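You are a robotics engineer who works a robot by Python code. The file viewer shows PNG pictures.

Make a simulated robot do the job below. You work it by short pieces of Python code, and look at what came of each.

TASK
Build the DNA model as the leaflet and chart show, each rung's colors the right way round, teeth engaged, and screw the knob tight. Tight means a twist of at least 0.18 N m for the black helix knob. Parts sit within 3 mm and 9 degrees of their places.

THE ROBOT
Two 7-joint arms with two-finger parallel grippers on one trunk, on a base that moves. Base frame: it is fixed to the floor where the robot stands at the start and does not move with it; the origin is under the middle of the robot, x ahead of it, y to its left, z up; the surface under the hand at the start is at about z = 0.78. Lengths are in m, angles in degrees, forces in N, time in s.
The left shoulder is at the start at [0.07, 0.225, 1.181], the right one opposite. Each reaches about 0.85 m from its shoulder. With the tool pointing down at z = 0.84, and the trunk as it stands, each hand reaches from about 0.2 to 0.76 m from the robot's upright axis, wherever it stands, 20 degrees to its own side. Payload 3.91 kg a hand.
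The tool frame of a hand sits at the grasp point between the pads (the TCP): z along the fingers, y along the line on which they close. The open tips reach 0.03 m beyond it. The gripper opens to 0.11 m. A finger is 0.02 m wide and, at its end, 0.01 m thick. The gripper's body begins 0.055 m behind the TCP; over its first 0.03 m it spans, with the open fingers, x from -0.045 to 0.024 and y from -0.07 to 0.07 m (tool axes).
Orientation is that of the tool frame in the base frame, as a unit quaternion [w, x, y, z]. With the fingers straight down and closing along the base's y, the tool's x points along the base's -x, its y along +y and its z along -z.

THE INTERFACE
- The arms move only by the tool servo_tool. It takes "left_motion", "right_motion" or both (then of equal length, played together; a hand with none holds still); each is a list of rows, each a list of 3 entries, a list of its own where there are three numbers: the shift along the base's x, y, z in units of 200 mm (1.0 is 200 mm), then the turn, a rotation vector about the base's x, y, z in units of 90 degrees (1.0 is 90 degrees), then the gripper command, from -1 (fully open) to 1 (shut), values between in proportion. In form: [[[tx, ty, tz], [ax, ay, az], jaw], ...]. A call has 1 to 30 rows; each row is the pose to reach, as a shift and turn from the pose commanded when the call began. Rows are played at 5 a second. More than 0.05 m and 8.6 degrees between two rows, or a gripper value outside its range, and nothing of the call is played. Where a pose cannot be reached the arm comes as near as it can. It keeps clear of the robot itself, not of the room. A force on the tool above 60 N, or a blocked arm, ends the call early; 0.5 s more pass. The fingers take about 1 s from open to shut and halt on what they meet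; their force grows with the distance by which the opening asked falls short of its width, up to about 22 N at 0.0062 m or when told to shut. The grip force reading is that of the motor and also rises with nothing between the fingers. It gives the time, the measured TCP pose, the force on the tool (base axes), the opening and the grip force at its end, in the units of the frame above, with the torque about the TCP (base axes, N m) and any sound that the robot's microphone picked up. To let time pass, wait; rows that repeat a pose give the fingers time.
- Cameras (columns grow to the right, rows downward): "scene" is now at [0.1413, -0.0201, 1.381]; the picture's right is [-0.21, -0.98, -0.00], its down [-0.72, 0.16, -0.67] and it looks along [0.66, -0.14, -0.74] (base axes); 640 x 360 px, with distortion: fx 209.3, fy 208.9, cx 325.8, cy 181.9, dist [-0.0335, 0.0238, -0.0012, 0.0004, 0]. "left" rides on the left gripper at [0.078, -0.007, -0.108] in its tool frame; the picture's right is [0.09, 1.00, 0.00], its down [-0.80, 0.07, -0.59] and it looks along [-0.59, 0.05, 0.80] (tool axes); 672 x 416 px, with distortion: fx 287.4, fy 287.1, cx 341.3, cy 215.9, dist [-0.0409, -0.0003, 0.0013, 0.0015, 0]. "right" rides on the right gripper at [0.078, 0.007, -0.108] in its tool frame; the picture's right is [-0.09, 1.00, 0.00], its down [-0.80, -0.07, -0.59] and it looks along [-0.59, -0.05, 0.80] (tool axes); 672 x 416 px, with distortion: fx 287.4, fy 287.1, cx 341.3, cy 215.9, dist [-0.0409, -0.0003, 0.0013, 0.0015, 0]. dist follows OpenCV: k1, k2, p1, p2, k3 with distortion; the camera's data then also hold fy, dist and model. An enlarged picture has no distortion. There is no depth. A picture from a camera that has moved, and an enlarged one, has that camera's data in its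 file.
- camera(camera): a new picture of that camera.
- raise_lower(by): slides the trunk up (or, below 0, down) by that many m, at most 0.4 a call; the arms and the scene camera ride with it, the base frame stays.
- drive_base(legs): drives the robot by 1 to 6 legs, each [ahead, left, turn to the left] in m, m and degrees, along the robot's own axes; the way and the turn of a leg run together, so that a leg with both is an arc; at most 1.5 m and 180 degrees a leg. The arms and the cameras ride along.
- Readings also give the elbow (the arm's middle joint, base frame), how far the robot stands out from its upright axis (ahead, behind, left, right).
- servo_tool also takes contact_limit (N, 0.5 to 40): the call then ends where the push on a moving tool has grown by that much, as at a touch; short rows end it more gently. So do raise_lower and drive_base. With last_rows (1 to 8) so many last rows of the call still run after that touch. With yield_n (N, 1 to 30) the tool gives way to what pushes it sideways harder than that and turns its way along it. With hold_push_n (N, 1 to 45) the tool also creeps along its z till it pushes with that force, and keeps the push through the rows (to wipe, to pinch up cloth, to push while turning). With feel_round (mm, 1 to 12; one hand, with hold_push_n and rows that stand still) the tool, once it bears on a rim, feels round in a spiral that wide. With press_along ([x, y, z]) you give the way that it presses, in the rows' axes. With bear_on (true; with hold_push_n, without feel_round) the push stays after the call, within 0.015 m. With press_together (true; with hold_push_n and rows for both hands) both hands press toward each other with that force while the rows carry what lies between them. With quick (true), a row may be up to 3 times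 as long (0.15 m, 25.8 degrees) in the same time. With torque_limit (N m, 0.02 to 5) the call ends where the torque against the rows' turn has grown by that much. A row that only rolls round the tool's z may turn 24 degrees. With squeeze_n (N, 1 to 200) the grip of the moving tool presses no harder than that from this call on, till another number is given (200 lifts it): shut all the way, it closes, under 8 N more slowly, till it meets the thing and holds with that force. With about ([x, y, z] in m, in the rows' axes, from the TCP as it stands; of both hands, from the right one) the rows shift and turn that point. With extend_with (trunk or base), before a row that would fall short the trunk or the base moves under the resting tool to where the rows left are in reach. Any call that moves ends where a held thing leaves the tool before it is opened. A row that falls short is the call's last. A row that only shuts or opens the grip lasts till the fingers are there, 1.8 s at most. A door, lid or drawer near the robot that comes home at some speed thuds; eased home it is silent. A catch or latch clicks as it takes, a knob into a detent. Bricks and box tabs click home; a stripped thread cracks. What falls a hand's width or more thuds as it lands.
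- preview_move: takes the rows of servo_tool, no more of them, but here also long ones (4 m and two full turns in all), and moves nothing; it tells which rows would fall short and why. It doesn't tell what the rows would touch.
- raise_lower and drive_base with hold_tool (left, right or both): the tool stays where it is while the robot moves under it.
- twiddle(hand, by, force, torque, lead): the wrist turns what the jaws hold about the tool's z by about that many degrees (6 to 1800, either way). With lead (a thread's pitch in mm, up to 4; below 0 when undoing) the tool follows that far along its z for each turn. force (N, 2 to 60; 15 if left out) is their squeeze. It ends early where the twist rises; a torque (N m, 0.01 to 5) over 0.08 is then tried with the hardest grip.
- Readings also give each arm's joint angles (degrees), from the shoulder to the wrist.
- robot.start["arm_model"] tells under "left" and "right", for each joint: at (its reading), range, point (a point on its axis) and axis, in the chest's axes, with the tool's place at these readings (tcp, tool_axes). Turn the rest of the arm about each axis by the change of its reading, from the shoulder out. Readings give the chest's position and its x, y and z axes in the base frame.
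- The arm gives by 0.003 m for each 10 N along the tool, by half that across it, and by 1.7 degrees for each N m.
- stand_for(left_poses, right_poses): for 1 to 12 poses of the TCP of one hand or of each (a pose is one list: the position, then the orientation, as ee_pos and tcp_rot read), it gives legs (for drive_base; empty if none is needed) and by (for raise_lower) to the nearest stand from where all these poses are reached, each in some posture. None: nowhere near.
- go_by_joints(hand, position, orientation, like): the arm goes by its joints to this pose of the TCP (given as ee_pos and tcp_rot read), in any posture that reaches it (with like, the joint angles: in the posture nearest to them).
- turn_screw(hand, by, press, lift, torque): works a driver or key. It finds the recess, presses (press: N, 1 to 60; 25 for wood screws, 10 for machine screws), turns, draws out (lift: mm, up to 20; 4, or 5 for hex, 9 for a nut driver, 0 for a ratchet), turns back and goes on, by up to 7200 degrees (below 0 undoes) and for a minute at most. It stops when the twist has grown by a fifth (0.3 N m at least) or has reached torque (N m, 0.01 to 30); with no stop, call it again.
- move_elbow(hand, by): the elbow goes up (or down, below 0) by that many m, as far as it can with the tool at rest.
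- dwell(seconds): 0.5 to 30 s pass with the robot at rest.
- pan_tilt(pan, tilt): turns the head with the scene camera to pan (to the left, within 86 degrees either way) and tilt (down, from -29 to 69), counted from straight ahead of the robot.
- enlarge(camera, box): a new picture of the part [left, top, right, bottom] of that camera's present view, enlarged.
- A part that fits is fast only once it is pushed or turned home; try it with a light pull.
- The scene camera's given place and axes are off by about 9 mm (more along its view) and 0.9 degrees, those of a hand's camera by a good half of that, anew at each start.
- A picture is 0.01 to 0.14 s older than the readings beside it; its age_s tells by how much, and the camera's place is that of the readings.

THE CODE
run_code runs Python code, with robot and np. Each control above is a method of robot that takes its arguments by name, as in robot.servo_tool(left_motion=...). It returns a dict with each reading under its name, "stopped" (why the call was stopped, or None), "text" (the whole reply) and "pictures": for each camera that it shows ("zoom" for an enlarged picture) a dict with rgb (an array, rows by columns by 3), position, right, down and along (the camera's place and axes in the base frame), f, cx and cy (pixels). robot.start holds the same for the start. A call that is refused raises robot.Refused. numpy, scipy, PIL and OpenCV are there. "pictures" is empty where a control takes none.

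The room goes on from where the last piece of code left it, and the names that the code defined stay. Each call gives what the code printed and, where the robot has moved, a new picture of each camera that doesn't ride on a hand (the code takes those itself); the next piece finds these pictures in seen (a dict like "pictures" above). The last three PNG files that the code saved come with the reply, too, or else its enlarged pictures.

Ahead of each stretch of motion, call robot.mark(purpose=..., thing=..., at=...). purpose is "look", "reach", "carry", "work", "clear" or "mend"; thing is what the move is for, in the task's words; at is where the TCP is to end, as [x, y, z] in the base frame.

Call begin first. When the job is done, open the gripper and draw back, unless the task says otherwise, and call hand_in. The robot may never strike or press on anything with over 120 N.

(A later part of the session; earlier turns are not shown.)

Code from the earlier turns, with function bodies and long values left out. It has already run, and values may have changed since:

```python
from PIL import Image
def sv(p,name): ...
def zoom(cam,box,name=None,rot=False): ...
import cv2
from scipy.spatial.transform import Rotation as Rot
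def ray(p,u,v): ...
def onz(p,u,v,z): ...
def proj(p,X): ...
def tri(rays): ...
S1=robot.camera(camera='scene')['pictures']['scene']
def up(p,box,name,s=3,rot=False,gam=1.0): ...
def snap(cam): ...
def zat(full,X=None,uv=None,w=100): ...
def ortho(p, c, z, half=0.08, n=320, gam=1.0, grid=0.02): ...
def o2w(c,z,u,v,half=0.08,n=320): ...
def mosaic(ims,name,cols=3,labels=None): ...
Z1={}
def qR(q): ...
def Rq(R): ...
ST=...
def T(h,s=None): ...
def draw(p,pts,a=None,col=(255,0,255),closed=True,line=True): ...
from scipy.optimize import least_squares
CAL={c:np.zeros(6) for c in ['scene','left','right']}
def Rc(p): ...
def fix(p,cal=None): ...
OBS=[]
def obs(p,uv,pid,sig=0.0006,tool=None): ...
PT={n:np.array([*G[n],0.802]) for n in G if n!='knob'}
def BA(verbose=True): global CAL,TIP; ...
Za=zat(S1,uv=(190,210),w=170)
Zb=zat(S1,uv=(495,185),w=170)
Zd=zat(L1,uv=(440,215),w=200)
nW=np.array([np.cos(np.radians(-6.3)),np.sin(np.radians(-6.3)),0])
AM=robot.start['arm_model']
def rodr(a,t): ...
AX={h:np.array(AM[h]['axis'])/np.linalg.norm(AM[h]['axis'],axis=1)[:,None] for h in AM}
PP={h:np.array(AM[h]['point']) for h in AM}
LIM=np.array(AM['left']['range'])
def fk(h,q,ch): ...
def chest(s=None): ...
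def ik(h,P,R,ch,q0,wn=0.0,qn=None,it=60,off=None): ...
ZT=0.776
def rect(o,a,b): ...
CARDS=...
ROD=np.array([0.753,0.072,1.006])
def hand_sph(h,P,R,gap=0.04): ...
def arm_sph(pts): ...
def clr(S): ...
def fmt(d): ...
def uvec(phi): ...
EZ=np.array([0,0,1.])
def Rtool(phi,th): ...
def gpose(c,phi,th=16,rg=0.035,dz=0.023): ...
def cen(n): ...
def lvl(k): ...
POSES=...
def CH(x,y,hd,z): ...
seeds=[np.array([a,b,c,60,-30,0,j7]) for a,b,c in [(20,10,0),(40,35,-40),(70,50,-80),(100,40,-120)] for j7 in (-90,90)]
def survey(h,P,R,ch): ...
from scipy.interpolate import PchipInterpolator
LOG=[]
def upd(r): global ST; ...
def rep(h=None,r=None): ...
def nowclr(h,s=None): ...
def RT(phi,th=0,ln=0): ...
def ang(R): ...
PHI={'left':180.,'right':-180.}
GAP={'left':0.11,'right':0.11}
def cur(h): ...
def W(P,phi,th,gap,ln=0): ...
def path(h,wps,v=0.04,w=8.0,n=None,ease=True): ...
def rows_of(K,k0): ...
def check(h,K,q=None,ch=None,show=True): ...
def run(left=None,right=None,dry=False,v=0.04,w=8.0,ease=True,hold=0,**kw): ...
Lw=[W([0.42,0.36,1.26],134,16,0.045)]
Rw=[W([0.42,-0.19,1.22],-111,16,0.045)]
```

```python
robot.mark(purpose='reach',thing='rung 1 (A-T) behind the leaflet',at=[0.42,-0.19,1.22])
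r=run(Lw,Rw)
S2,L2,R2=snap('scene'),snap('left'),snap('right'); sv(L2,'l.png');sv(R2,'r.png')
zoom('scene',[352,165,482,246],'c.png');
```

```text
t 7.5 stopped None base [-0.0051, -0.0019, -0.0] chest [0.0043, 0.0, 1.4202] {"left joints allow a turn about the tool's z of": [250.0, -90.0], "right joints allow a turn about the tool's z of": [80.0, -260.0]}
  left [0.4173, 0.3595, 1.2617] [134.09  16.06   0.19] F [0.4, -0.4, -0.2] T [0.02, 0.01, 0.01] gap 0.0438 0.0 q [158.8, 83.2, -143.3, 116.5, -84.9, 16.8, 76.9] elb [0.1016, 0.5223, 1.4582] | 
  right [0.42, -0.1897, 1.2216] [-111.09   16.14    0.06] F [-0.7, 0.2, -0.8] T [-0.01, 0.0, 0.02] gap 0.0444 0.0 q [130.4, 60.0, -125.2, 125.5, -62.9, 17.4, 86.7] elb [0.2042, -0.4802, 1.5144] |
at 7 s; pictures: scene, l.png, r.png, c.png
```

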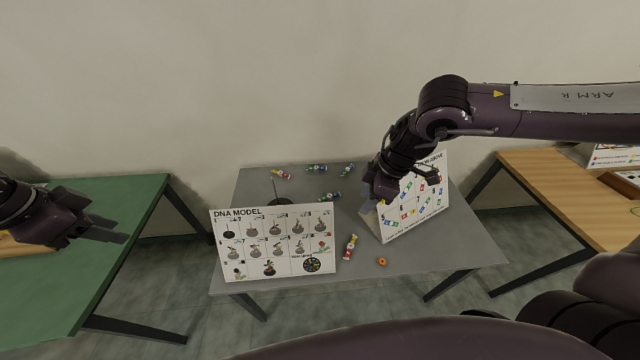

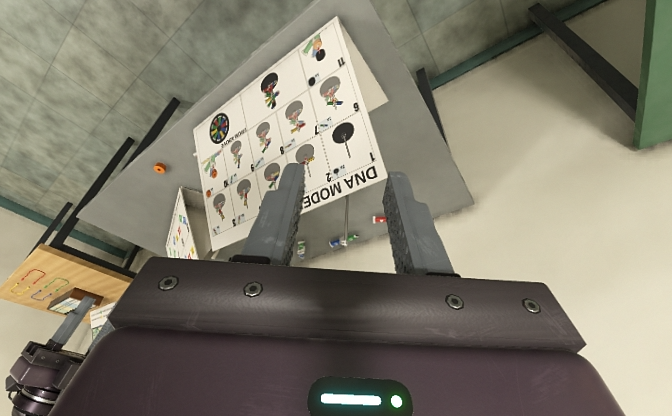

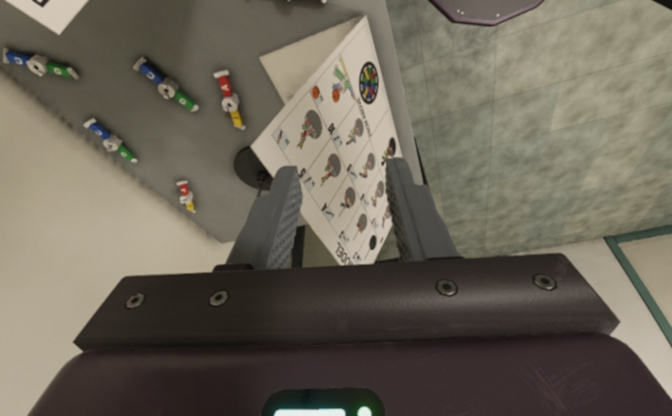

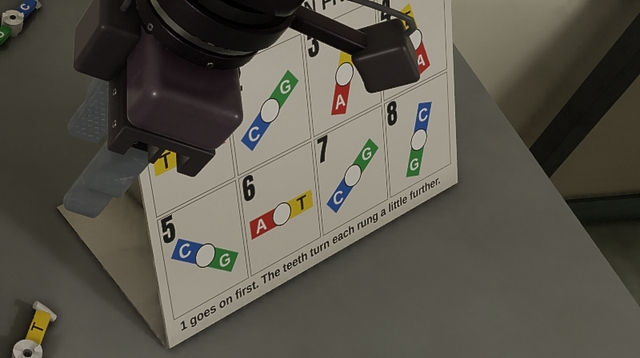

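```python
for X in [(0.2,0,0.8),(0.1,0,0.8),(0,0,0.8),(-0.1,0,0.8),(0.2,0,1.1),(0.1,0,1.1),(0.0,0,1.1),(0.2,0,1.2),(0.1,0,1.2),(0.15,0.05,1.3),(0.15,0.1,1.4)]:
    print(X,proj(R2,X)[0].round(),proj(L2,X)[0].round())
print('base edge',onz(R2,490,25,0.25),onz(R2,440,12,0.25))
def crops(items,name='a.png',half=0.02,n=240,cols=4):
    global CR
    CR=[];ims=[];labs=[]
    for F,pid in items:
        X=PT[pid] if isinstance(pid,str) else np.array(pid)
        z=fix(zat(F,uv=proj(fix(F),X)[0],w=max(56,min(200,int(F['f']*half*5/np.linalg.norm(X-F['position']))))))
        a=ortho(z,X,X[2],half,n)
        for r_ in ((0.003,) if (isinstance(pid,str) and pid.startswith('rod')) else (0.014,0.0045)):
            cv2.circle(a,(int((n/2-.5)*16),)*2,int(r_/half*n/2*16),(255,0,255),1,cv2.LINE_AA,4)
        CR.append((z,pid,X.copy(),half,n));ims.append(a);labs.append(F['cam']+' '+str(pid)[:10])
    mosaic(ims,name,cols,labs)
def take(uvs,cols=4,sig=0.001):
    for k,uv in enumerate(uvs):
        if uv is None: continue
        z,pid,X,half,n=CR[k]; obs(z,proj(z,o2w(X,X[2],uv[0]-k%cols*n,uv[1]-k//cols*n,half,n))[0],pid,sig)
crops([(R2,n) for n in ['AT_mid','GC_mid','AT_far','GC_far','GC2']]+[(L2,n) for n in ['spacer','rod','GC_far','GC2']]+[(R2,'lTR'),(L2,'lTR'),(S2,'rod')])
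```

```text
(0.2, 0, 0.8) [506.  35.] [114.  28.]
(0.1, 0, 0.8) [573.   7.] [ 52. -19.]
(0, 0, 0.8) [645. -22.] [-13. -69.]
(-0.1, 0, 0.8) [717. -48.] [ -63. -105.]
(0.2, 0, 1.1) [622. 156.] [-19. 133.]
(0.1, 0, 1.1) [740. 122.] [-121.   78.]
(0.0, 0, 1.1) [843.  91.] [-121.   56.]
(0.2, 0, 1.2) [696. 242.] [-93. 201.]
(0.1, 0, 1.2) [835. 207.] [-176.  150.]
(0.15, 0.05, 1.3) [823. 373.] [-108.  244.]
(0.15, 0.1, 1.4) [805. 490.] [43327. -9017.]
base edge [0.0582 0.2535 0.25  ] [0.2029 0.1441 0.25  ]
at 7 s; pictures: a.png
```

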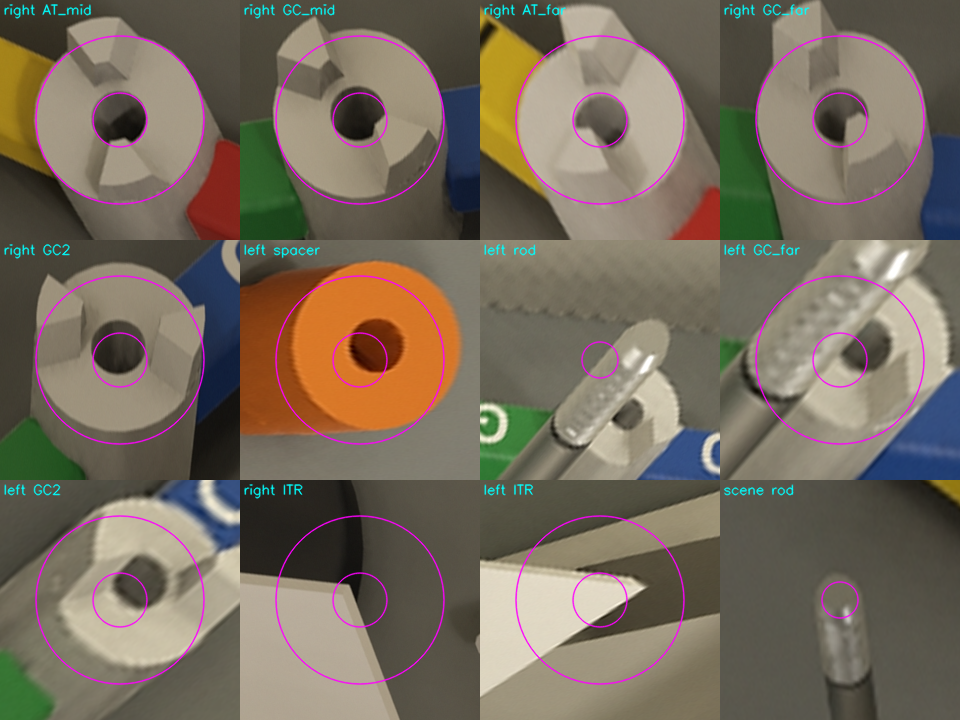

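```python
take([(119,118),(357,113.5),(602,121),(842,115),(118,346),(377,345.5),(651,338),(866,343),(139,580),None,None,(837,592)])
def BA(verbose=True):
    global CAL,TIP,VW
    ids=[i for i in PT if any(o['pid']==i for o in OBS)]; cams=['scene','left','right']
    vk=[(o['cam'],)+tuple(np.round(o['o'],4)) for o in OBS]; views=list(dict.fromkeys(vk)); vi=np.array([views.index(k) for k in vk])
    ci=np.array([cams.index(o['cam']) for o in OBS]); O=np.array([o['o'] for o in OBS]); RR=np.array([o['R'] for o in OBS]); DD=np.array([o['d'] for o in OBS]); SG=np.array([o['sig'] for o in OBS])
    n0=21+3*len(ids)
    x0=np.concatenate([CAL[c] for c in cams]+[[0.0095,0.0298,0.798]]+[PT[i] for i in ids]+[np.zeros(6*len(views))])
    def res(x,det=False):
        cal=x[:18].reshape(3,6); hw,tz,zt=x[18:21]; P=dict(zip(ids,x[21:n0].reshape(-1,3))); V=x[n0:].reshape(-1,6)
        X=np.array([P[o['pid']] if o['tool'] is None else o['tool'][0]+o['tool'][1]@[o['tool'][2]*hw,o['tool'][3],tz] for o in OBS])
        own=np.array([o['tool'] is not None and o['cam']!='scene' for o in OBS])
        C=cal[ci]+V[vi]*(~own)[:,None]
        v=Rot.from_rotvec(C[:,:3]).inv().apply(np.einsum('nji,nj->ni',RR,X-O)-C[:,3:]); n=np.linalg.norm(v,axis=1); e=v/n[:,None]-DD
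        if det: print([(o['cam'],o['pid'],round(float(m),1)) for o,m in zip(OBS,np.linalg.norm(e,axis=1)*n*1000) if m>0.7])
        k=np.array([1,.55,.55])[:,None]
        return np.r_[(e/SG[:,None]).ravel(),(cal[:,:3]/0.011/k).ravel(),(cal[:,3:]/np.array([.006,.006,.01])/k).ravel(),(V[:,:3]/0.002).ravel(),(V[:,3:]/0.0007).ravel(),(hw-0.0097)/0.0007,(tz-0.03)/0.0007,(zt-0.802)/0.008,[(P[i][2]-zt)/0.0002 for i in ids if i[:2] in('AT','GC')]]
    s=least_squares(res,x0,x_scale=0.001,loss='soft_l1',f_scale=2); x=s.x
    CAL=dict(zip(cams,x[:18].reshape(3,6))); TIP=x[18:21]; VW=dict(zip(views,x[n0:].reshape(-1,6)))
    sd=np.sqrt(np.diag(np.linalg.pinv(s.jac.T@s.jac)))
    for k,i in enumerate(ids): PT[i]=x[21+3*k:24+3*k]
    res(x,True); print(TIP,sd[18:21])
    for c in CAL: print(c,np.degrees(CAL[c][:3]),CAL[c][3:]*1000)
    for k,i in enumerate(ids):
        if verbose is True or i in verbose: print(i,PT[i],np.round(sd[21+3*k:24+3*k]*1000,1))
BA()
ZT=TIP[2]-0.022; ROD=PT['rod'].copy()
def sim(h,wps,base,q=None,k0=None):
    # emulate from another stand: base=(x,y,heading,chest z)
    global ST
    ch=CH(*base); old=ST; oldphi=PHI[h]; q=np.array(ST[h+'_joint angles'] if q is None else q); p,R,_,_=fk(h,q,ch)
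    ST=dict(old); ST[h+'_ee_pos']=p; ST[h+'_tcp_rot']=Rq(R)
    if k0 is not None: PHI[h]=k0
    try: K=path(h,wps)
    finally: ST=old; PHI[h]=oldphi
    return check(h,K,q,ch)
for base in [(0.30,0.0,0,1.42),(0.33,0.03,0,1.36),(0.32,0.03,0,1.32),(0.3,0.05,0,1.30)]:
    print(base)
    g=gpose(cen('AT_mid'),-111)[0]; p1=gpose(lvl(1),-112.5)[0]
    q=sim('right',[W(g+[0,0,0.25],-111,16,.045),W(g,-111,16,.045)],base)
    q=sim('right',[W(g+[0.02,0,0.15],-111,16,.02),W(p1+[0,0,0.23],-112.5,16,.02)],base,q)
    q=sim('right',[W(p1,-112.5,16,.02)],base,q)
```

```text
[('scene', 'AT_far', 1.2), ('scene', 'GC_far', 0.8), ('scene', 'spacer', 1.2), ('scene', 'tip', 1.4), ('scene', 'tip', 3.7), ('scene', 'spacer', 4.6), ('scene', 'AT_near', 4.9), ('right', 'AT_near', 1.0), ('scene', 'cTL', 0.8), ('right', 'cFL', 0.8), ('scene', 'cFL', 1.3)]
[0.0095 0.0298 0.7999] [0.0001 0.0007 0.0022]
scene [ 0.1683  0.2308 -0.5508] [  0.166    7.2284 -14.9074]
left [-0.3343 -0.3199 -0.2715] [-0.3798 -1.1012  0.0873]
right [ 0.4338 -0.4358 -0.285 ] [-0.0768 -0.3385  6.8675]
AT_near [ 0.4899 -0.2095  0.7999] [1.2 1.  2.2]
AT_mid [ 0.6903 -0.1042  0.7999] [1.6 1.3 2.2]
GC_mid [ 0.7727 -0.1815  0.7999] [1.9 1.4 2.2]
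AT_far [0.9888 0.0509 0.7999] [2.9 1.8 2.2]
GC_far [ 0.9905 -0.1536  0.7999] [2.8 1.8 2.2]
GC2 [ 0.9416 -0.3245  0.7999] [2.7 2.1 2.2]
AT_r [ 0.9124 -0.6032  0.7999] [2.8 3.3 2.2]
GC_r [ 0.8933 -0.73    0.7999] [2.9 3.9 2.2]
spacer [ 0.4014 -0.3167  0.7916] [1.1 1.2 2.9]
rod [0.7472 0.0715 1.0128] [1.5 1.  1.5]
lTR [ 0.5526 -0.1392  1.0413] [1.2 1.1 2.2]
cTL [ 0.6212 -0.3088  1.0413] [1.7 1.2 2.1]
cBL [ 0.6576 -0.2952  0.7806] [2.4 1.9 4. ]
cFL [ 0.4731 -0.3511  0.7839] [1.9 2.4 5. ]
(0.3, 0.0, 0, 1.42)
right 13 rows; ikerr 0.0 leaflet:53 chart:34 qend [  68.   30. -138.   85.  -14.  -11.   74.] elb [ 0.6183 -0.3606  1.308 ]
right 11 rows; ikerr 0.0 leaflet:69 chart:35 rod:57 qend [  97.   15. -118.  103.  -48.   -4.  108.] elb [ 0.6683 -0.2861  1.4474]
right 8 rows; ikerr 0.0 rod:14 qend [  68.    2. -132.   67.  -27.   -6.   92.] elb [ 0.6495 -0.2209  1.2972]
(0.33, 0.03, 0, 1.36)
right 11 rows; ikerr 0.0 leaflet:52 chart:34 qend [  77.   42. -140.  103.  -16.  -16.   70.] elb [ 0.6276 -0.3851  1.2938]
right 11 rows; ikerr 0.0 leaflet:69 chart:35 rod:57 qend [ 107.   23. -117.  116.  -51.   -1.  114.] elb [ 0.6793 -0.2938  1.4342]
right 8 rows; ikerr 0.0 rod:14 qend [  78.   12. -132.   89.  -29.  -13.   97.] elb [ 0.6935 -0.2394  1.2878]
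(0.32, 0.03, 0, 1.32)
right 11 rows; ikerr 0.0 leaflet:52 chart:33 qend [  83.   45. -140.  108.  -22.  -15.   72.] elb [ 0.6128 -0.3978  1.2811]
right 11 rows; ikerr 0.0 leaflet:69 chart:35 rod:57 qend [ 112.   24. -115.  117.  -52.    5.  116.] elb [ 0.6591 -0.2976  1.4211]
right 8 rows; ikerr 0.0 rod:14 qend [  84.   13. -131.   94.  -32.  -11.  100.] elb [ 0.6885 -0.2466  1.2792]
(0.3, 0.05, 0, 1.3)
right 10 rows; ikerr 0.0 leaflet:53 chart:34 qend [  88.   49. -140.  109.  -25.  -11.   71.] elb [ 0.5822 -0.3909  1.2781]
right 11 rows; ikerr 0.0 leaflet:69 chart:35 rod:57 qend [ 115.   27. -116.  116.  -53.    9.  112.] elb [ 0.6271 -0.2946  1.4124]
right 8 rows; ikerr 0.0 rod:14 qend [  87.   17. -131.   96.  -33.   -8.   98.] elb [ 0.6663 -0.246   1.2761]
at 7 s; pictures: none, as the robot has not moved
```

```python
robot.mark(purpose='reach',thing='rung 1 (A-T) behind the leaflet',at=[0.74,-0.19,1.22])
r=upd(robot.drive_base(legs=[[0.32,0,0]])); rep()
S3,L3,R3=snap('scene'),snap('left'),snap('right'); mosaic([L3['rgb'],R3['rgb']],'l.png',2)
crops([(R3,n) for n in ['AT_mid','GC_mid','AT_far','GC_far','rod']]+[(L3,n) for n in ['AT_mid','GC_mid','rod','AT_far']]+[(S3,n) for n in ['AT_mid','rod','AT_far','AT_near','GC_far','GC_mid','AT_r']],'c.png')
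```

```text
t 10.6 stopped None base [0.317, -0.0026, -0.1] chest [0.3227, 0.0003, 1.4222] {}
  left [0.7373, 0.3602, 1.2609] [134.07  16.     0.34] F [0.3, 0.1, 0.2] T [0.01, 0.04, -0.02] gap 0.0438 0.0 q [158.7, 83.0, -143.3, 116.4, -84.8, 16.9, 77.0] elb [0.4219, 0.5181, 1.4593] | 
  right [0.7371, -0.19, 1.221] [-111.14   16.04   -0.02] F [-0.5, -0.2, 0.1] T [0.01, 0.01, -0.02] gap 0.0444 0.1 q [130.4, 60.0, -125.2, 125.4, -62.9, 17.5, 86.6] elb [0.5207, -0.4815, 1.519] |
at 11 s; pictures: scene, l.png, c.png
```

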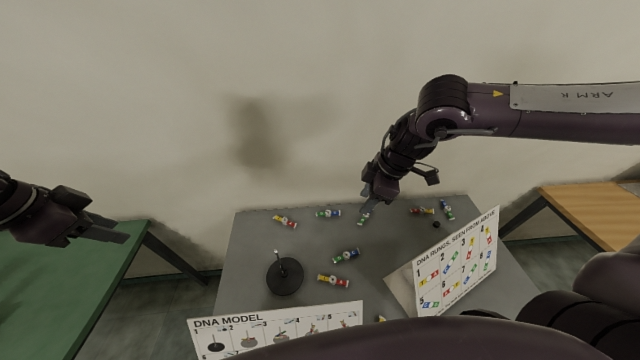

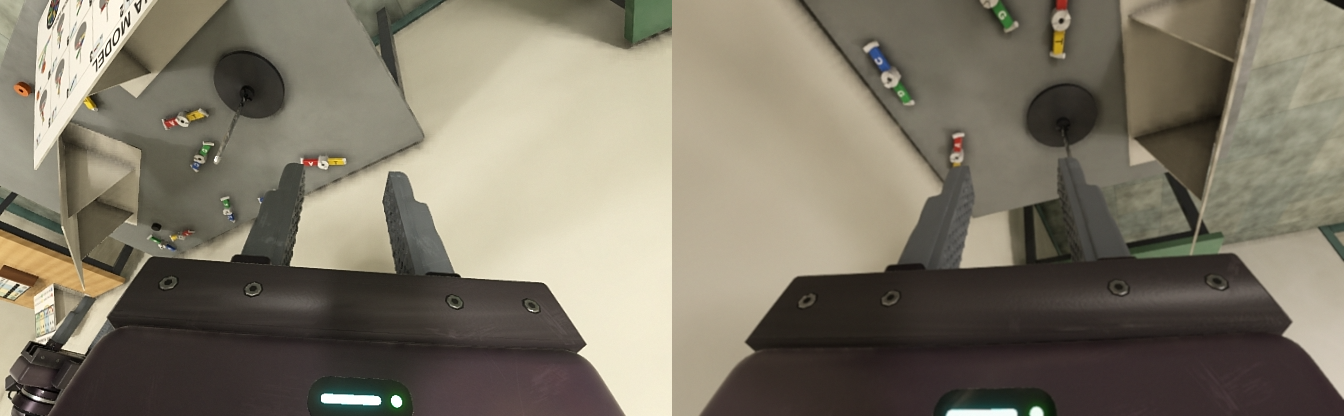

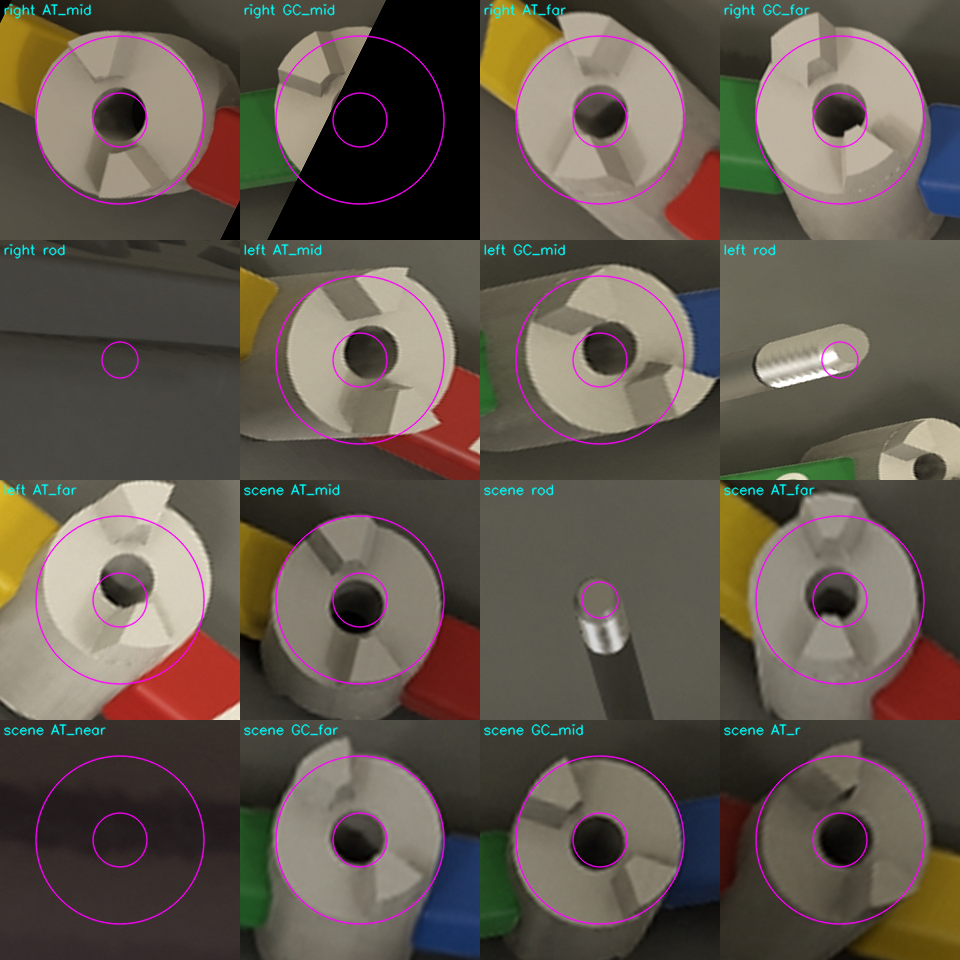

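```python
take([(120,114),None,(600,112),(839,111),None,(371,352),(610,348),(851,342),(127,580),(357,606),(599,598),(832,597),None,(358,837),(598,842),(846,838)])
BA(); ZT=TIP[2]-0.022; ROD=PT['rod'].copy()
PT['boss']=np.array([*ROD[:2],0.81])
crops([(R3,'boss'),(L3,'boss'),(S3,'boss')],half=0.025,n=400,cols=3)
a=np.array(Image.open('a.png')); Image.fromarray((255*(a/255.)**0.5).astype(np.uint8)).save('a.png')
for uv in [(1129-672,13),(1230-672,62),(1135-672,136),(1215-672,175)]: print(onz(fix(R3),*uv,ZT))
def rung_lines(c,R):
    # c: centre, R: x along the arm
    L=[];t=np.linspace(0,2*np.pi,48)
    for r_,z in ((0.014,0.011),(0.0045,0.011),(0.014,-0.011)): L.append(np.c_[r_*np.cos(t),r_*np.sin(t),0*t+z])
    for s in (1,-1): L.append(np.array([(s*0.0107,0.009,0.005),(s*0.053,0.009,0.005),(s*0.053,-0.009,0.005),(s*0.0107,-0.009,0.005)]))
    return [np.array(c)+l@R.T for l in L]
def ov(z,c,R,a=None,col=(255,0,255)):
    a=z['rgb'].copy() if a is None else a
    for l in rung_lines(c,R): draw(z,l,a,col,closed=False)
    return a
def Rz(d): return rodr(EZ,np.radians(d))
ims=[]
for F in (R3,L3,S3):
    z=fix(zat(F,uv=proj(fix(F),cen('AT_mid'))[0],w=70 if F is not R3 else 130)); ims.append(ov(z,cen('AT_mid'),Rz(69)))
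ims.append(zat(S3,uv=(455,265),w=190)['rgb'])
mosaic(ims,'b.png',2)
```

```text
[('scene', 'AT_far', 0.9), ('scene', 'spacer', 1.0), ('scene', 'tip', 1.5), ('scene', 'tip', 3.8), ('scene', 'spacer', 4.7), ('scene', 'AT_near', 5.0), ('right', 'AT_near', 0.9), ('scene', 'cTL', 0.8), ('right', 'cFL', 0.9), ('scene', 'cFL', 1.4), ('left', 'spacer', 0.8)]
[0.0095 0.0296 0.7998] [0.0001 0.0007 0.0017]
scene [ 0.2532  0.2486 -0.5093] [  0.1166   7.6567 -14.5335]
left [-0.3647 -0.3005 -0.2345] [-0.4557 -1.0735 -0.142 ]
right [ 0.3912 -0.4955 -0.2829] [ 0.1039 -0.3285  6.6622]
AT_near [ 0.4906 -0.2096  0.7998] [0.9 0.9 1.7]
AT_mid [ 0.6911 -0.1044  0.7998] [1.  0.9 1.7]
GC_mid [ 0.7737 -0.1817  0.7998] [1.3 1.1 1.7]
AT_far [0.9908 0.0508 0.7998] [1.7 1.3 1.7]
GC_far [ 0.9922 -0.154   0.7998] [1.7 1.3 1.7]
GC2 [ 0.9431 -0.3251  0.7998] [1.9 1.6 1.7]
AT_r [ 0.9137 -0.6048  0.7998] [2.  2.5 1.7]
GC_r [ 0.8942 -0.731   0.7998] [2.3 3.2 1.7]
spacer [ 0.402  -0.3169  0.7913] [1.  1.1 2.6]
rod [0.7487 0.0712 1.0126] [0.9 0.7 1.1]
lTR [ 0.5531 -0.1394  1.0415] [1.1 1.  2.1]
cTL [ 0.6215 -0.3089  1.0417] [1.5 1.1 2. ]
cBL [ 0.6584 -0.2955  0.7805] [2.1 1.7 3.7]
cFL [ 0.4739 -0.3513  0.7837] [1.7 2.3 4.8]
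[ 0.5906 -0.0604  0.7778]
[0.4353 0.0973 0.7778]
[0.6177 0.1902 0.7778]
[0.4458 0.4088 0.7778]
at 11 s; pictures: a.png, b.png
```

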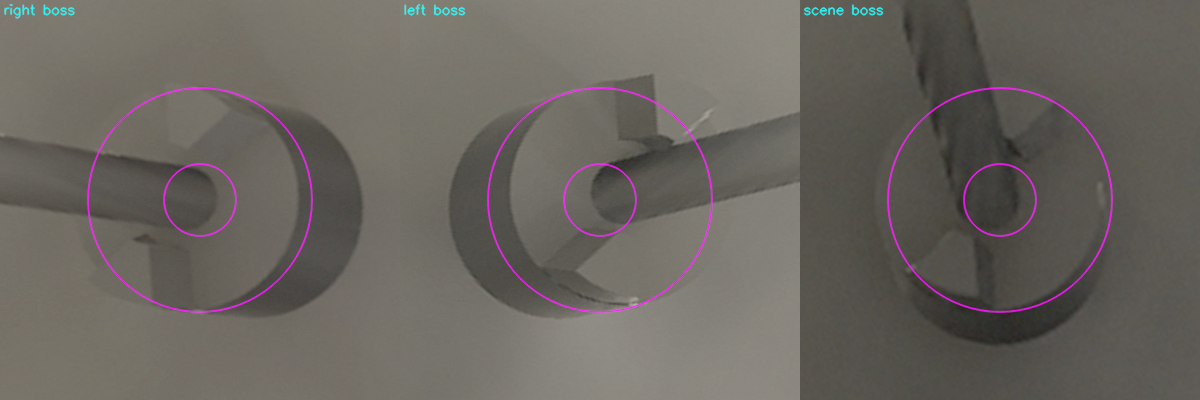

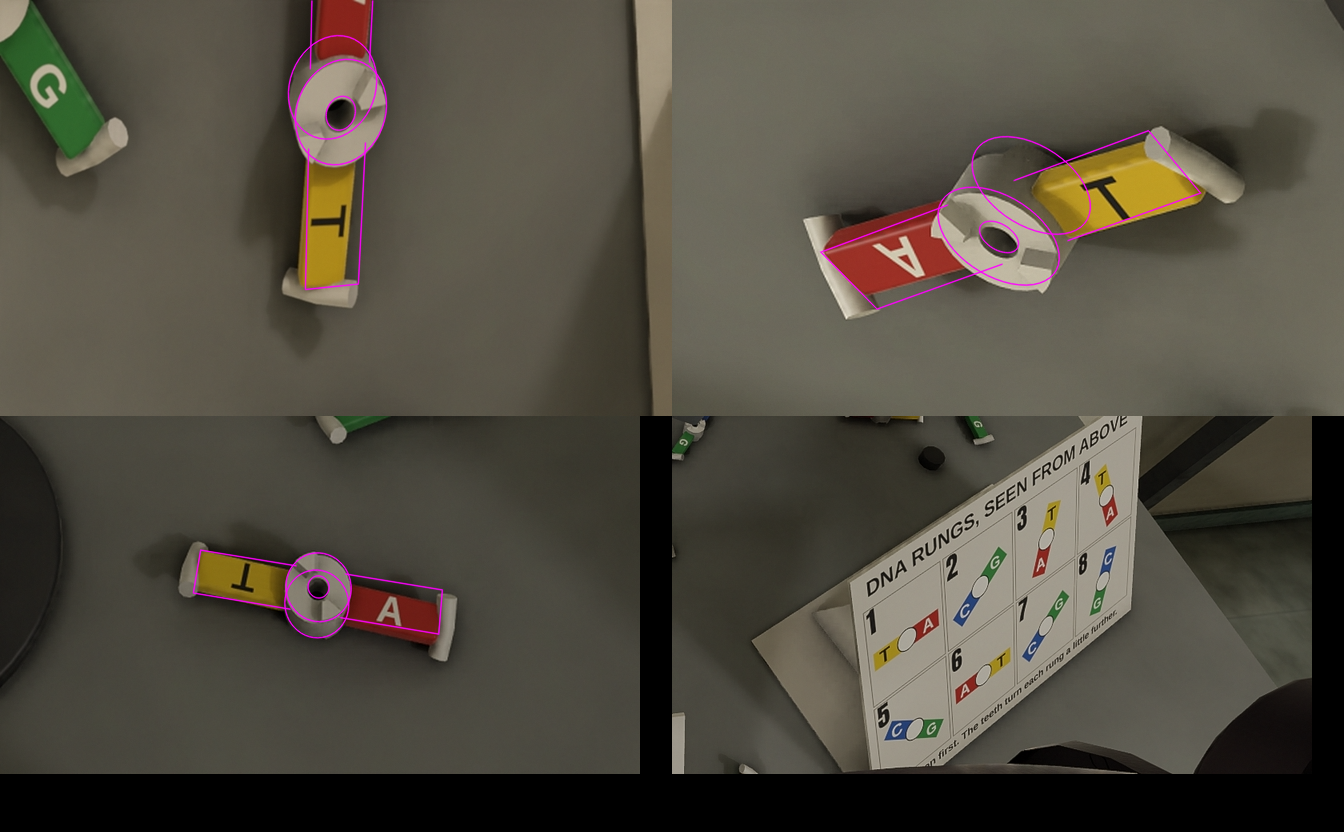

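```python
def cmask(a,kind):
    hsv=cv2.cvtColor(a,cv2.COLOR_RGB2HSV).astype(int);H,S,V=hsv[...,0],hsv[...,1],hsv[...,2]
    m={'A':((H<8)|(H>170))&(S>115),'T':(H>15)&(H<33)&(S>135),'G':(H>45)&(H<85)&(S>95),'C':(H>98)&(H<125)&(S>85)}
    return [cv2.morphologyEx((m[k]&(V>22)).astype(np.uint8),cv2.MORPH_OPEN,np.ones((3,3),np.uint8)) for k in kind]
def zrays(z,uv):
    d=np.array(z['along'])+((uv[:,0]-z['cx'])/z['f'])[:,None]*z['right']+((uv[:,1]-z['cy'])/z['f'])[:,None]*z['down']; return d/np.linalg.norm(d,axis=1)[:,None]
def edge_rays(z,kind):
    U=[]
    for m in cmask(z['rgb'],kind):
        m=(cv2.resize(cv2.GaussianBlur(m.astype(np.float32),(0,0),0.7),None,fx=4,fy=4)>0.46).astype(np.uint8)
        for c in cv2.findContours(m,cv2.RETR_EXTERNAL,cv2.CHAIN_APPROX_NONE)[0]:
            if len(c)>150: U.append((c[::4,0]+0.5)/4-0.5)
    U=np.concatenate(U); H,W_=z['rgb'].shape[:2]; U=U[(U[:,0]>2)&(U[:,1]>2)&(U[:,0]<W_-3)&(U[:,1]<H-3)]
    return np.array(z['position']),zrays(z,U)
DIM=[0.016,0.010,0.0015]
def side_res(o,d,c,R,dim=None):
    w,t,rc=dim if dim is not None else DIM
    o=R.T@(o-c); d=d@R; m=np.hypot(d[:,1],d[:,2]); ny,nz=-d[:,2]/m,d[:,1]/m
    s=-(o[1]*d[:,1]+o[2]*d[:,2])/m**2
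    return np.abs(ny*o[1]+nz*o[2])-(np.abs(ny)*(w/2-rc)+np.abs(nz)*(t/2-rc)+rc),o[0]+s*d[:,0]
def sel(z,kind,c,R,tol=0.004):
    o,d=edge_rays(z,kind); e,x=side_res(o,d,c,R); return o,d[(np.abs(e)<tol)&(np.abs(x)>0.026)&(np.abs(x)<0.044)]
def hubc(z,X,radii=(0.0045,0.014),rng=0.005):
    n=300;half=0.025; a=ortho(z,X,X[2],half,n).astype(np.float32); g=cv2.GaussianBlur(a,(0,0),1.2)
    gx=cv2.Sobel(g,cv2.CV_32F,1,0);gy=cv2.Sobel(g,cv2.CV_32F,0,1); k=n/2/half; t=np.linspace(0,2*np.pi,90,endpoint=False)
    def sc(C):
        s=0
        for r_ in radii:
            U=(C[:,:1]+r_*k*np.cos(t)).astype(np.float32);V=(C[:,1:]+r_*k*np.sin(t)).astype(np.float32)
            s=s+np.sqrt(np.linalg.norm(cv2.remap(gx,U,V,1)*np.cos(t)[:,None]+cv2.remap(gy,U,V,1)*np.sin(t)[:,None],axis=2)).mean(1)
        return s
    c=np.array([n/2-.5]*2)
    for R_,st in ((rng*k,1),(1.5,0.25)):
        g_=np.arange(-R_,R_+.01,st); C=c+np.stack(np.meshgrid(g_,g_),-1).reshape(-1,2); c=C[np.argmax(sc(C))]
    return o2w(X,X[2],*c,half,n)
YAW=dict(AT_mid=69.,GC_mid=97.,AT_far=54.3,GC_far=84.,GC2=134.,AT_r=76.,GC_r=172.,AT_near=144.)
E={}
for n in YAW:
    E[n]=[sel(fix(z),n[:2],cen(n),Rz(YAW[n])) for (c,m),z in Z1.items() if m==n and (c,m) not in [('left','GC_mid')]]
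    for F,ok in ((R3,['AT_mid','GC_far']),(L3,['AT_mid','GC_mid','AT_far','GC_far']),(S3,['AT_mid','GC_mid','AT_far','GC_far','AT_r','GC_r'])):
        if n in ok:
            z=fix(zat(F,uv=proj(fix(F),cen(n))[0],w=70 if F is not R3 else 130)); E[n].append(sel(z,n[:2],cen(n),Rz(YAW[n])))
names=list(YAW)
def rs(x): return np.concatenate([side_res(o,d,cen(n)+[0,0,x[2]],Rz(x[3+i]),(x[0],x[1],0.0015))[0] for i,n in enumerate(names) for o,d in E[n]])*1000
s=least_squares(rs,[0.016,0.01,0]+[YAW[n] for n in names],x_scale=[.001]*3+[1]*8,loss='cauchy',f_scale=0.5)
print(s.x[:3],dict(zip(names,s.x[3:].round(1))),np.median(np.abs(s.fun)))
for z,pid,X,_,_ in CR: print(hubc(z,X+[0,0,0.003],(0.014,)))
```

```text
[ 0.0161  0.0079 -0.001 ] {'AT_mid': np.float64(65.1), 'GC_mid': np.float64(98.9), 'AT_far': np.float64(52.7), 'GC_far': np.float64(82.9), 'GC2': np.float64(132.9), 'AT_r': np.float64(75.2), 'GC_r': np.float64(171.7), 'AT_near': np.float64(143.6)} 0.9270037091221941
[0.7486 0.0709 0.813 ]
[0.7491 0.0705 0.813 ]
[0.7436 0.0712 0.813 ]
at 11 s; pictures: 168_zoom.png, 169_zoom.png, 170_zoom.png
```

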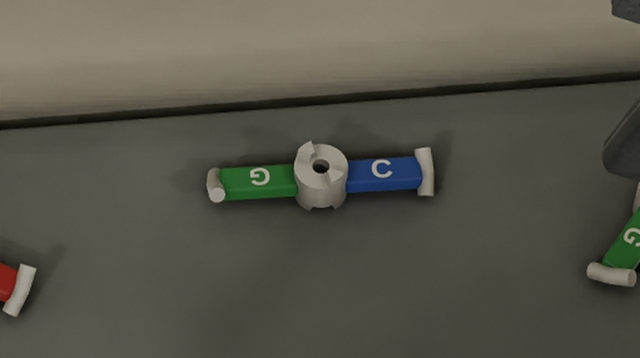

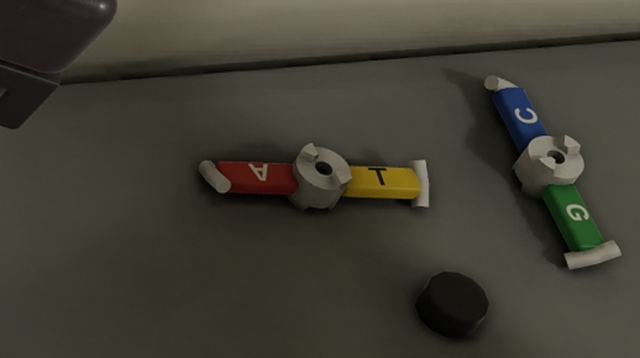

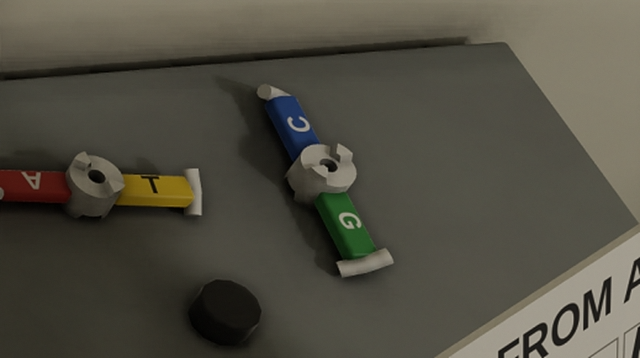

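```python
DIM=[0.016,0.008,0.0015]; YAW=dict(zip(names,s.x[3:]))
CARDS['lribs']=rect([0.592,-0.065,0.778],[0.622,0.195,0.778],[0.548,-0.06,1.0])
CARDS['cribs']=rect([0.668,-0.38,0.778],[0.745,-0.63,0.778],[0.63,-0.392,1.0])
CMD={'left':None,'right':None}
def meas(h):
    P,R=T(h); a=ang(R); a[0]+=360*np.round((PHI[h]-a[0])/360); return np.r_[P,a,GAP[h]]
def cur(h): return meas(h) if CMD[h] is None else CMD[h].copy()
_run=run
def run(left=None,right=None,dry=False,**kw):
    r=_run(left,right,dry,**kw)
    if not dry:
        for h,x in (('left',left),('right',right)):
            if x is not None:
                CMD[h]=None if r['stopped'] else np.array(x[-1])
                print('  meas-cmd',h,np.round((meas(h)-x[-1])[:6]*[1e3,1e3,1e3,1,1,1],2))
    return r
_sim=sim
def sim(h,*a,**k):
    c=CMD[h]; CMD[h]=None
    try: return _sim(h,*a,**k)
    finally: CMD[h]=c
def cen(n): return np.array([*PT[n][:2],PT[n][2]-0.011])
def gpose(c,phi,th=16,rg=0.035,dz=0.0245):
    R=Rtool(phi,th); return np.array(c)+rg*uvec(phi)-dz*R[:,2],R
def look(cam,c,kind,yaw,span=0.16,R=None,rng=0.005):
    F=snap(cam); c=np.array(c); dist=np.linalg.norm(c-F['position'])
    z=fix(zat(F,uv=proj(fix(F),c)[0],w=int(np.clip(F['f']*span/dist*1.2,60,400))))
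    zh=fix(zat(F,uv=proj(fix(F),c+[0,0,0.011])[0],w=int(np.clip(F['f']*0.065/dist,50,400))))
    top=hubc(zh,c+[0,0,0.011],rng=rng); c2=top-[0,0,0.011]
    y=yaw
    for tol in (0.005,0.002):
        o,d=sel(z,kind,c2,Rz(y),tol)
        s=least_squares(lambda x:np.r_[side_res(o,d,c2+[0,0,x[1]*1e-3],Rz(x[0]))[0]*1000,x[1]*0.7],[y,0],loss='cauchy',f_scale=0.3); y=s.x[0]
    print(cam,'centre',c2,'yaw',round(y,2),'armdz',round(s.x[1],2),'res',round(np.median(np.abs(s.fun)),2),len(d))
    return dict(z=z,zh=zh,c=c2,yaw=y,F=F,im=ov(z,c2,Rz(y)),imh=ov(zh,c2,Rz(y)),ray=(np.array(z['position']),(top-z['position'])/np.linalg.norm(top-z['position'])))
g=gpose(cen('AT_mid'),-114.9)[0]
wp=[W(g+[0.01,-0.005,0.2],-114.9,16,0.04),W(g+[0,0,0.04],-114.9,16,0.04)]
run(right=wp,dry=True)
robot.mark(purpose='reach',thing='rung 1 (A-T), by its red arm',at=g.tolist())
run(right=wp)
a=look('right',cen('AT_mid'),'AT',65.1); b=look('left',cen('AT_mid'),'AT',65.1); c=look('scene',cen('AT_mid'),'AT',65.1)
print(tri([a['ray'],b['ray'],c['ray']]))
mosaic([a['im'],a['imh'],b['im'],c['im']],'a.png',2)
```

```text
right 11 rows; ikerr 0.0 leaflet:54 chart:36 lribs:76 qend [  74.   34. -139.   96.  -16.  -16.   78.] elb [ 0.6282 -0.3822  1.3363]
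every row is in reach
t 13.3 stopped None base [0.317, -0.0026, -0.1] chest [0.3227, 0.0015, 1.4207] {"right joints allow a turn about the tool's z of": [220.0, -250.0]}
  right [0.6717, -0.141, 0.8523] [-114.62   15.93   -0.15] F [-1.4, 0.6, -0.1] T [0.0, 0.02, 0.04] gap 0.0403 0.1 q [63.1, 42.1, -122.3, 96.9, -24.4, -19.6, 67.6] elb [0.5913, -0.414, 1.3044] | leaflet:57 chart:56 lribs:74
  meas-cmd right [-1.84  1.24 -0.08  0.28 -0.07 -0.15]
right centre [ 0.69   -0.0991  0.7888] yaw 65.1 armdz 0.0 res 0.0 0
Traceback (most recent call last):
  File "code26", line 42, in <module>
    a=look('right',cen('AT_mid'),'AT',65.1); b=look('left',cen('AT_mid'),'AT',65.1); c=look('scene',cen('AT_mid'),'AT',65.1)
                                               ~~~~^^^^^^^^^^^^^^^^^^^^^^^^^^^^^^^^
  File "code26", line 33, in look
    o,d=sel(z,kind,c2,Rz(y),tol)
        ~~~^^^^^^^^^^^^^^^^^^^^^
  File "code25", line 23, in sel
    o,d=edge_rays(z,kind); e,x=side_res(o,d,c,R); return o,d[(np.abs(e)<tol)&(np.abs(x)>0.026)&(np.abs(x)<0.044)]
        ~~~~~~~~~^^^^^^^^
  File "code25", line 14, in edge_rays
    U=np.concatenate(U); H,W_=z['rgb'].shape[:2]; U=U[(U[:,0]>2)&(U[:,1]>2)&(U[:,0]<W_-3)&(U[:,1]<H-3)]
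ValueError: need at least one array to concatenate
at 14 s; pictures: scene, 175_zoom.png, 177_zoom.png, 178_zoom.png
```

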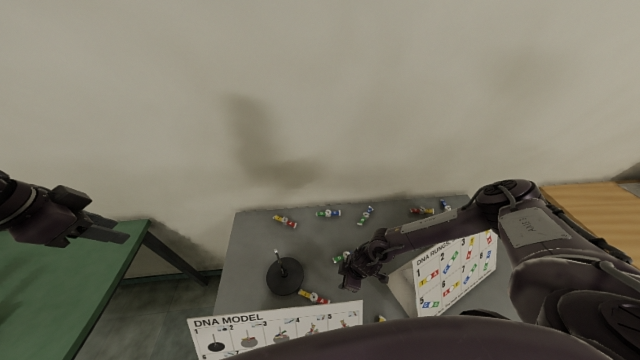

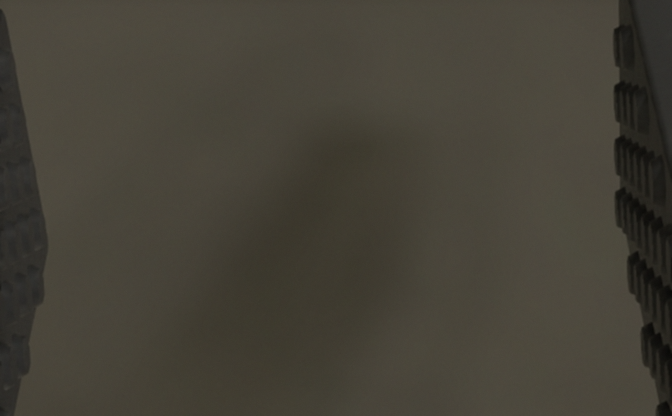

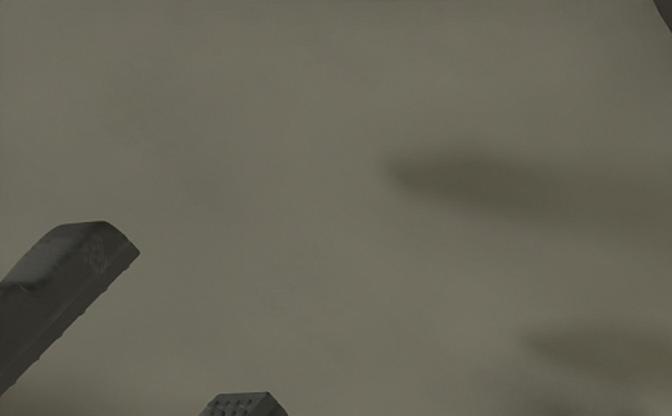

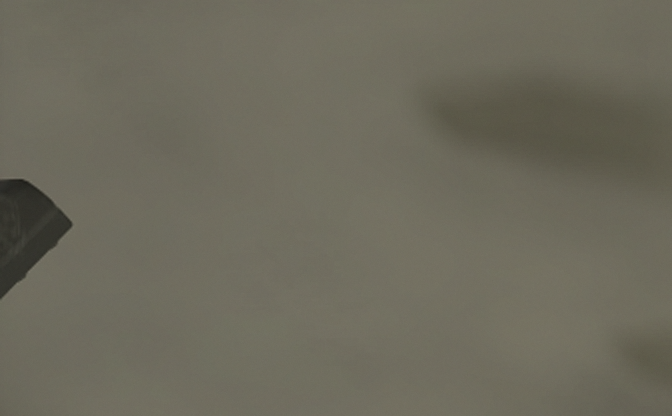

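```python
print(ST['text'])
S4,L4,R4=snap('scene'),snap('left'),snap('right'); mosaic([L4['rgb'],R4['rgb']],'l.png',2)
z=zat(S4,uv=(310,270),w=220); sv(z,'a.png')
print(onz(fix(S4),313.5,297.5,0.8))
```

```text
time: 13.3
left_ee_pos: [0.7374, 0.3598, 1.2624]
left_tcp_rot: [0.129, 0.386, 0.912, -0.056]
left_ft_force: [0.4, -0.5, 0.2]
left_torque: [-0.01, -0.01, -0.03]
left_finger_gap: 0.0438
left_gripper_force: 0.1
left_joint angles: [158.9, 83.1, -143.3, 116.5, -84.9, 16.9, 77.0]
left_elbow: [0.4224, 0.5238, 1.4598]
right_ee_pos: [0.6717, -0.141, 0.8523]
right_tcp_rot: [0.116, -0.535, 0.834, 0.076]
right_ft_force: [-1.4, 0.6, -0.1]
right_torque: [0.0, 0.02, 0.04]
right_finger_gap: 0.0403
right_gripper_force: 0.1
right_joint angles: [63.1, 42.1, -122.3, 96.9, -24.4, -19.6, 67.6]
right_elbow: [0.5913, -0.414, 1.3044]
right joints allow a turn about the tool's z of: [220.0, -250.0]
trunk travel left (down, up): [-0.915, 0.025]
robot x, y, heading: [0.317, -0.0026, -0.1]
stands out: [0.464, 0.265, 0.592, 0.493]
chest position: [0.3227, 0.0015, 1.4207]
chest axes: [[1.0, -0.0015, -0.0031], [0.0015, 1.0, -0.0008], [0.0031, 0.0007, 1.0]]
head pan, tilt: [-12.3, 47.5]
[ 0.6435 -0.0219  0.8   ]
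at 14 s; pictures: l.png, a.png
```

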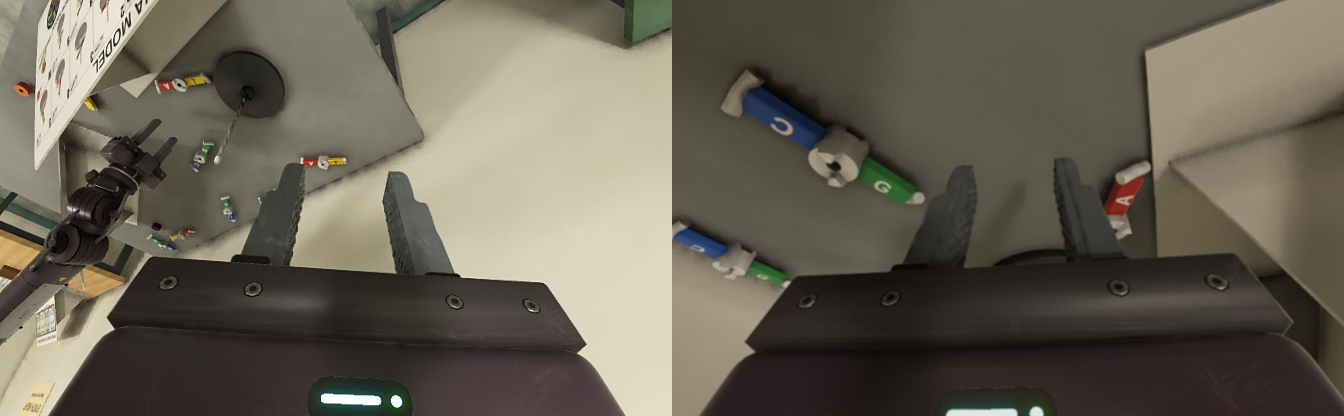

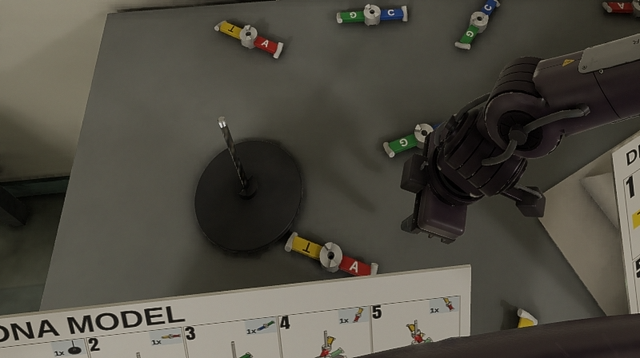

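```python
a=look('scene',[0.6435,-0.022,0.7888],'AT',56); b=look('left',a['c'],'AT',56)
X,e=tri([a['ray'],b['ray']]); print(X,e)
PT['AT_mid2']=np.array([*(0.7*a['c']+0.3*b['c'])[:2],0.7998]); YAW['AT_mid2']=(a['yaw']+b['yaw'])/2
up(S1,[200,270,320,330],'t1.png',6);up(S1,[400,255,520,315],'t2.png',6);up(R2,[425,0,545,60],'t3.png',6)
mosaic([np.array(Image.open(f't{i}.png')) for i in (1,2,3)]+[a['im']],'a.png',2)
for uv in [(258,319),(264,322),(268,316),(424,299),(428,303),(433,299)]: print(uv,onz(fix(S1),*uv,0))
for uv in [(430,0),(452,21),(495,26),(535,8),(544,0)]: print(uv,onz(fix(R2),*uv,0.2),onz(fix(R2),*uv,0.3))
g=gpose(cen('AT_far'),YAW['AT_far']-180)
print(robot.stand_for(right_poses=[list(g[0])+Rq(g[1])])['text'])
print('rib foot',onz(fix(R4),1170-672,162,0.78),onz(fix(L4),122,82,0.78))
```

```text
scene centre [ 0.6456 -0.023   0.7888] yaw 57.85 armdz -0.29 res 0.16 192
left centre [ 0.6491 -0.0252  0.7888] yaw 57.87 armdz -0.29 res 0.19 265
[ 0.6473 -0.0235  0.8007] [0.0019717433098574056, 0.001971743309857267]
(258, 319) [0.4672 0.3538 0.    ]
(264, 322) [0.4419 0.3153 0.    ]
(268, 316) [0.471  0.2886 0.    ]
(424, 299) [ 0.3461 -0.7868  0.    ]
(428, 303) [ 0.3173 -0.8011  0.    ]
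(433, 299) [ 0.3325 -0.8491  0.    ]
(430, 0) [0.2279 0.1058 0.2   ] [0.2414 0.0709 0.3   ]
(452, 21) [0.1742 0.1991 0.2   ] [0.1926 0.1558 0.3   ]
(495, 26) [0.0408 0.2783 0.2   ] [0.0713 0.2277 0.3   ]
(535, 8) [-0.0877  0.2758  0.2   ] [-0.0455  0.2255  0.3   ]
(544, 0) [-0.1153  0.2624  0.2   ] [-0.0706  0.2133  0.3   ]
legs: [[0.0, 0.0, 30.0]]
by: -0.2
rib foot [ 0.5928 -0.0575  0.78  ] [ 0.5604 -0.1293  0.78  ]
at 14 s; pictures: scene, t2.png, t3.png, a.png
```

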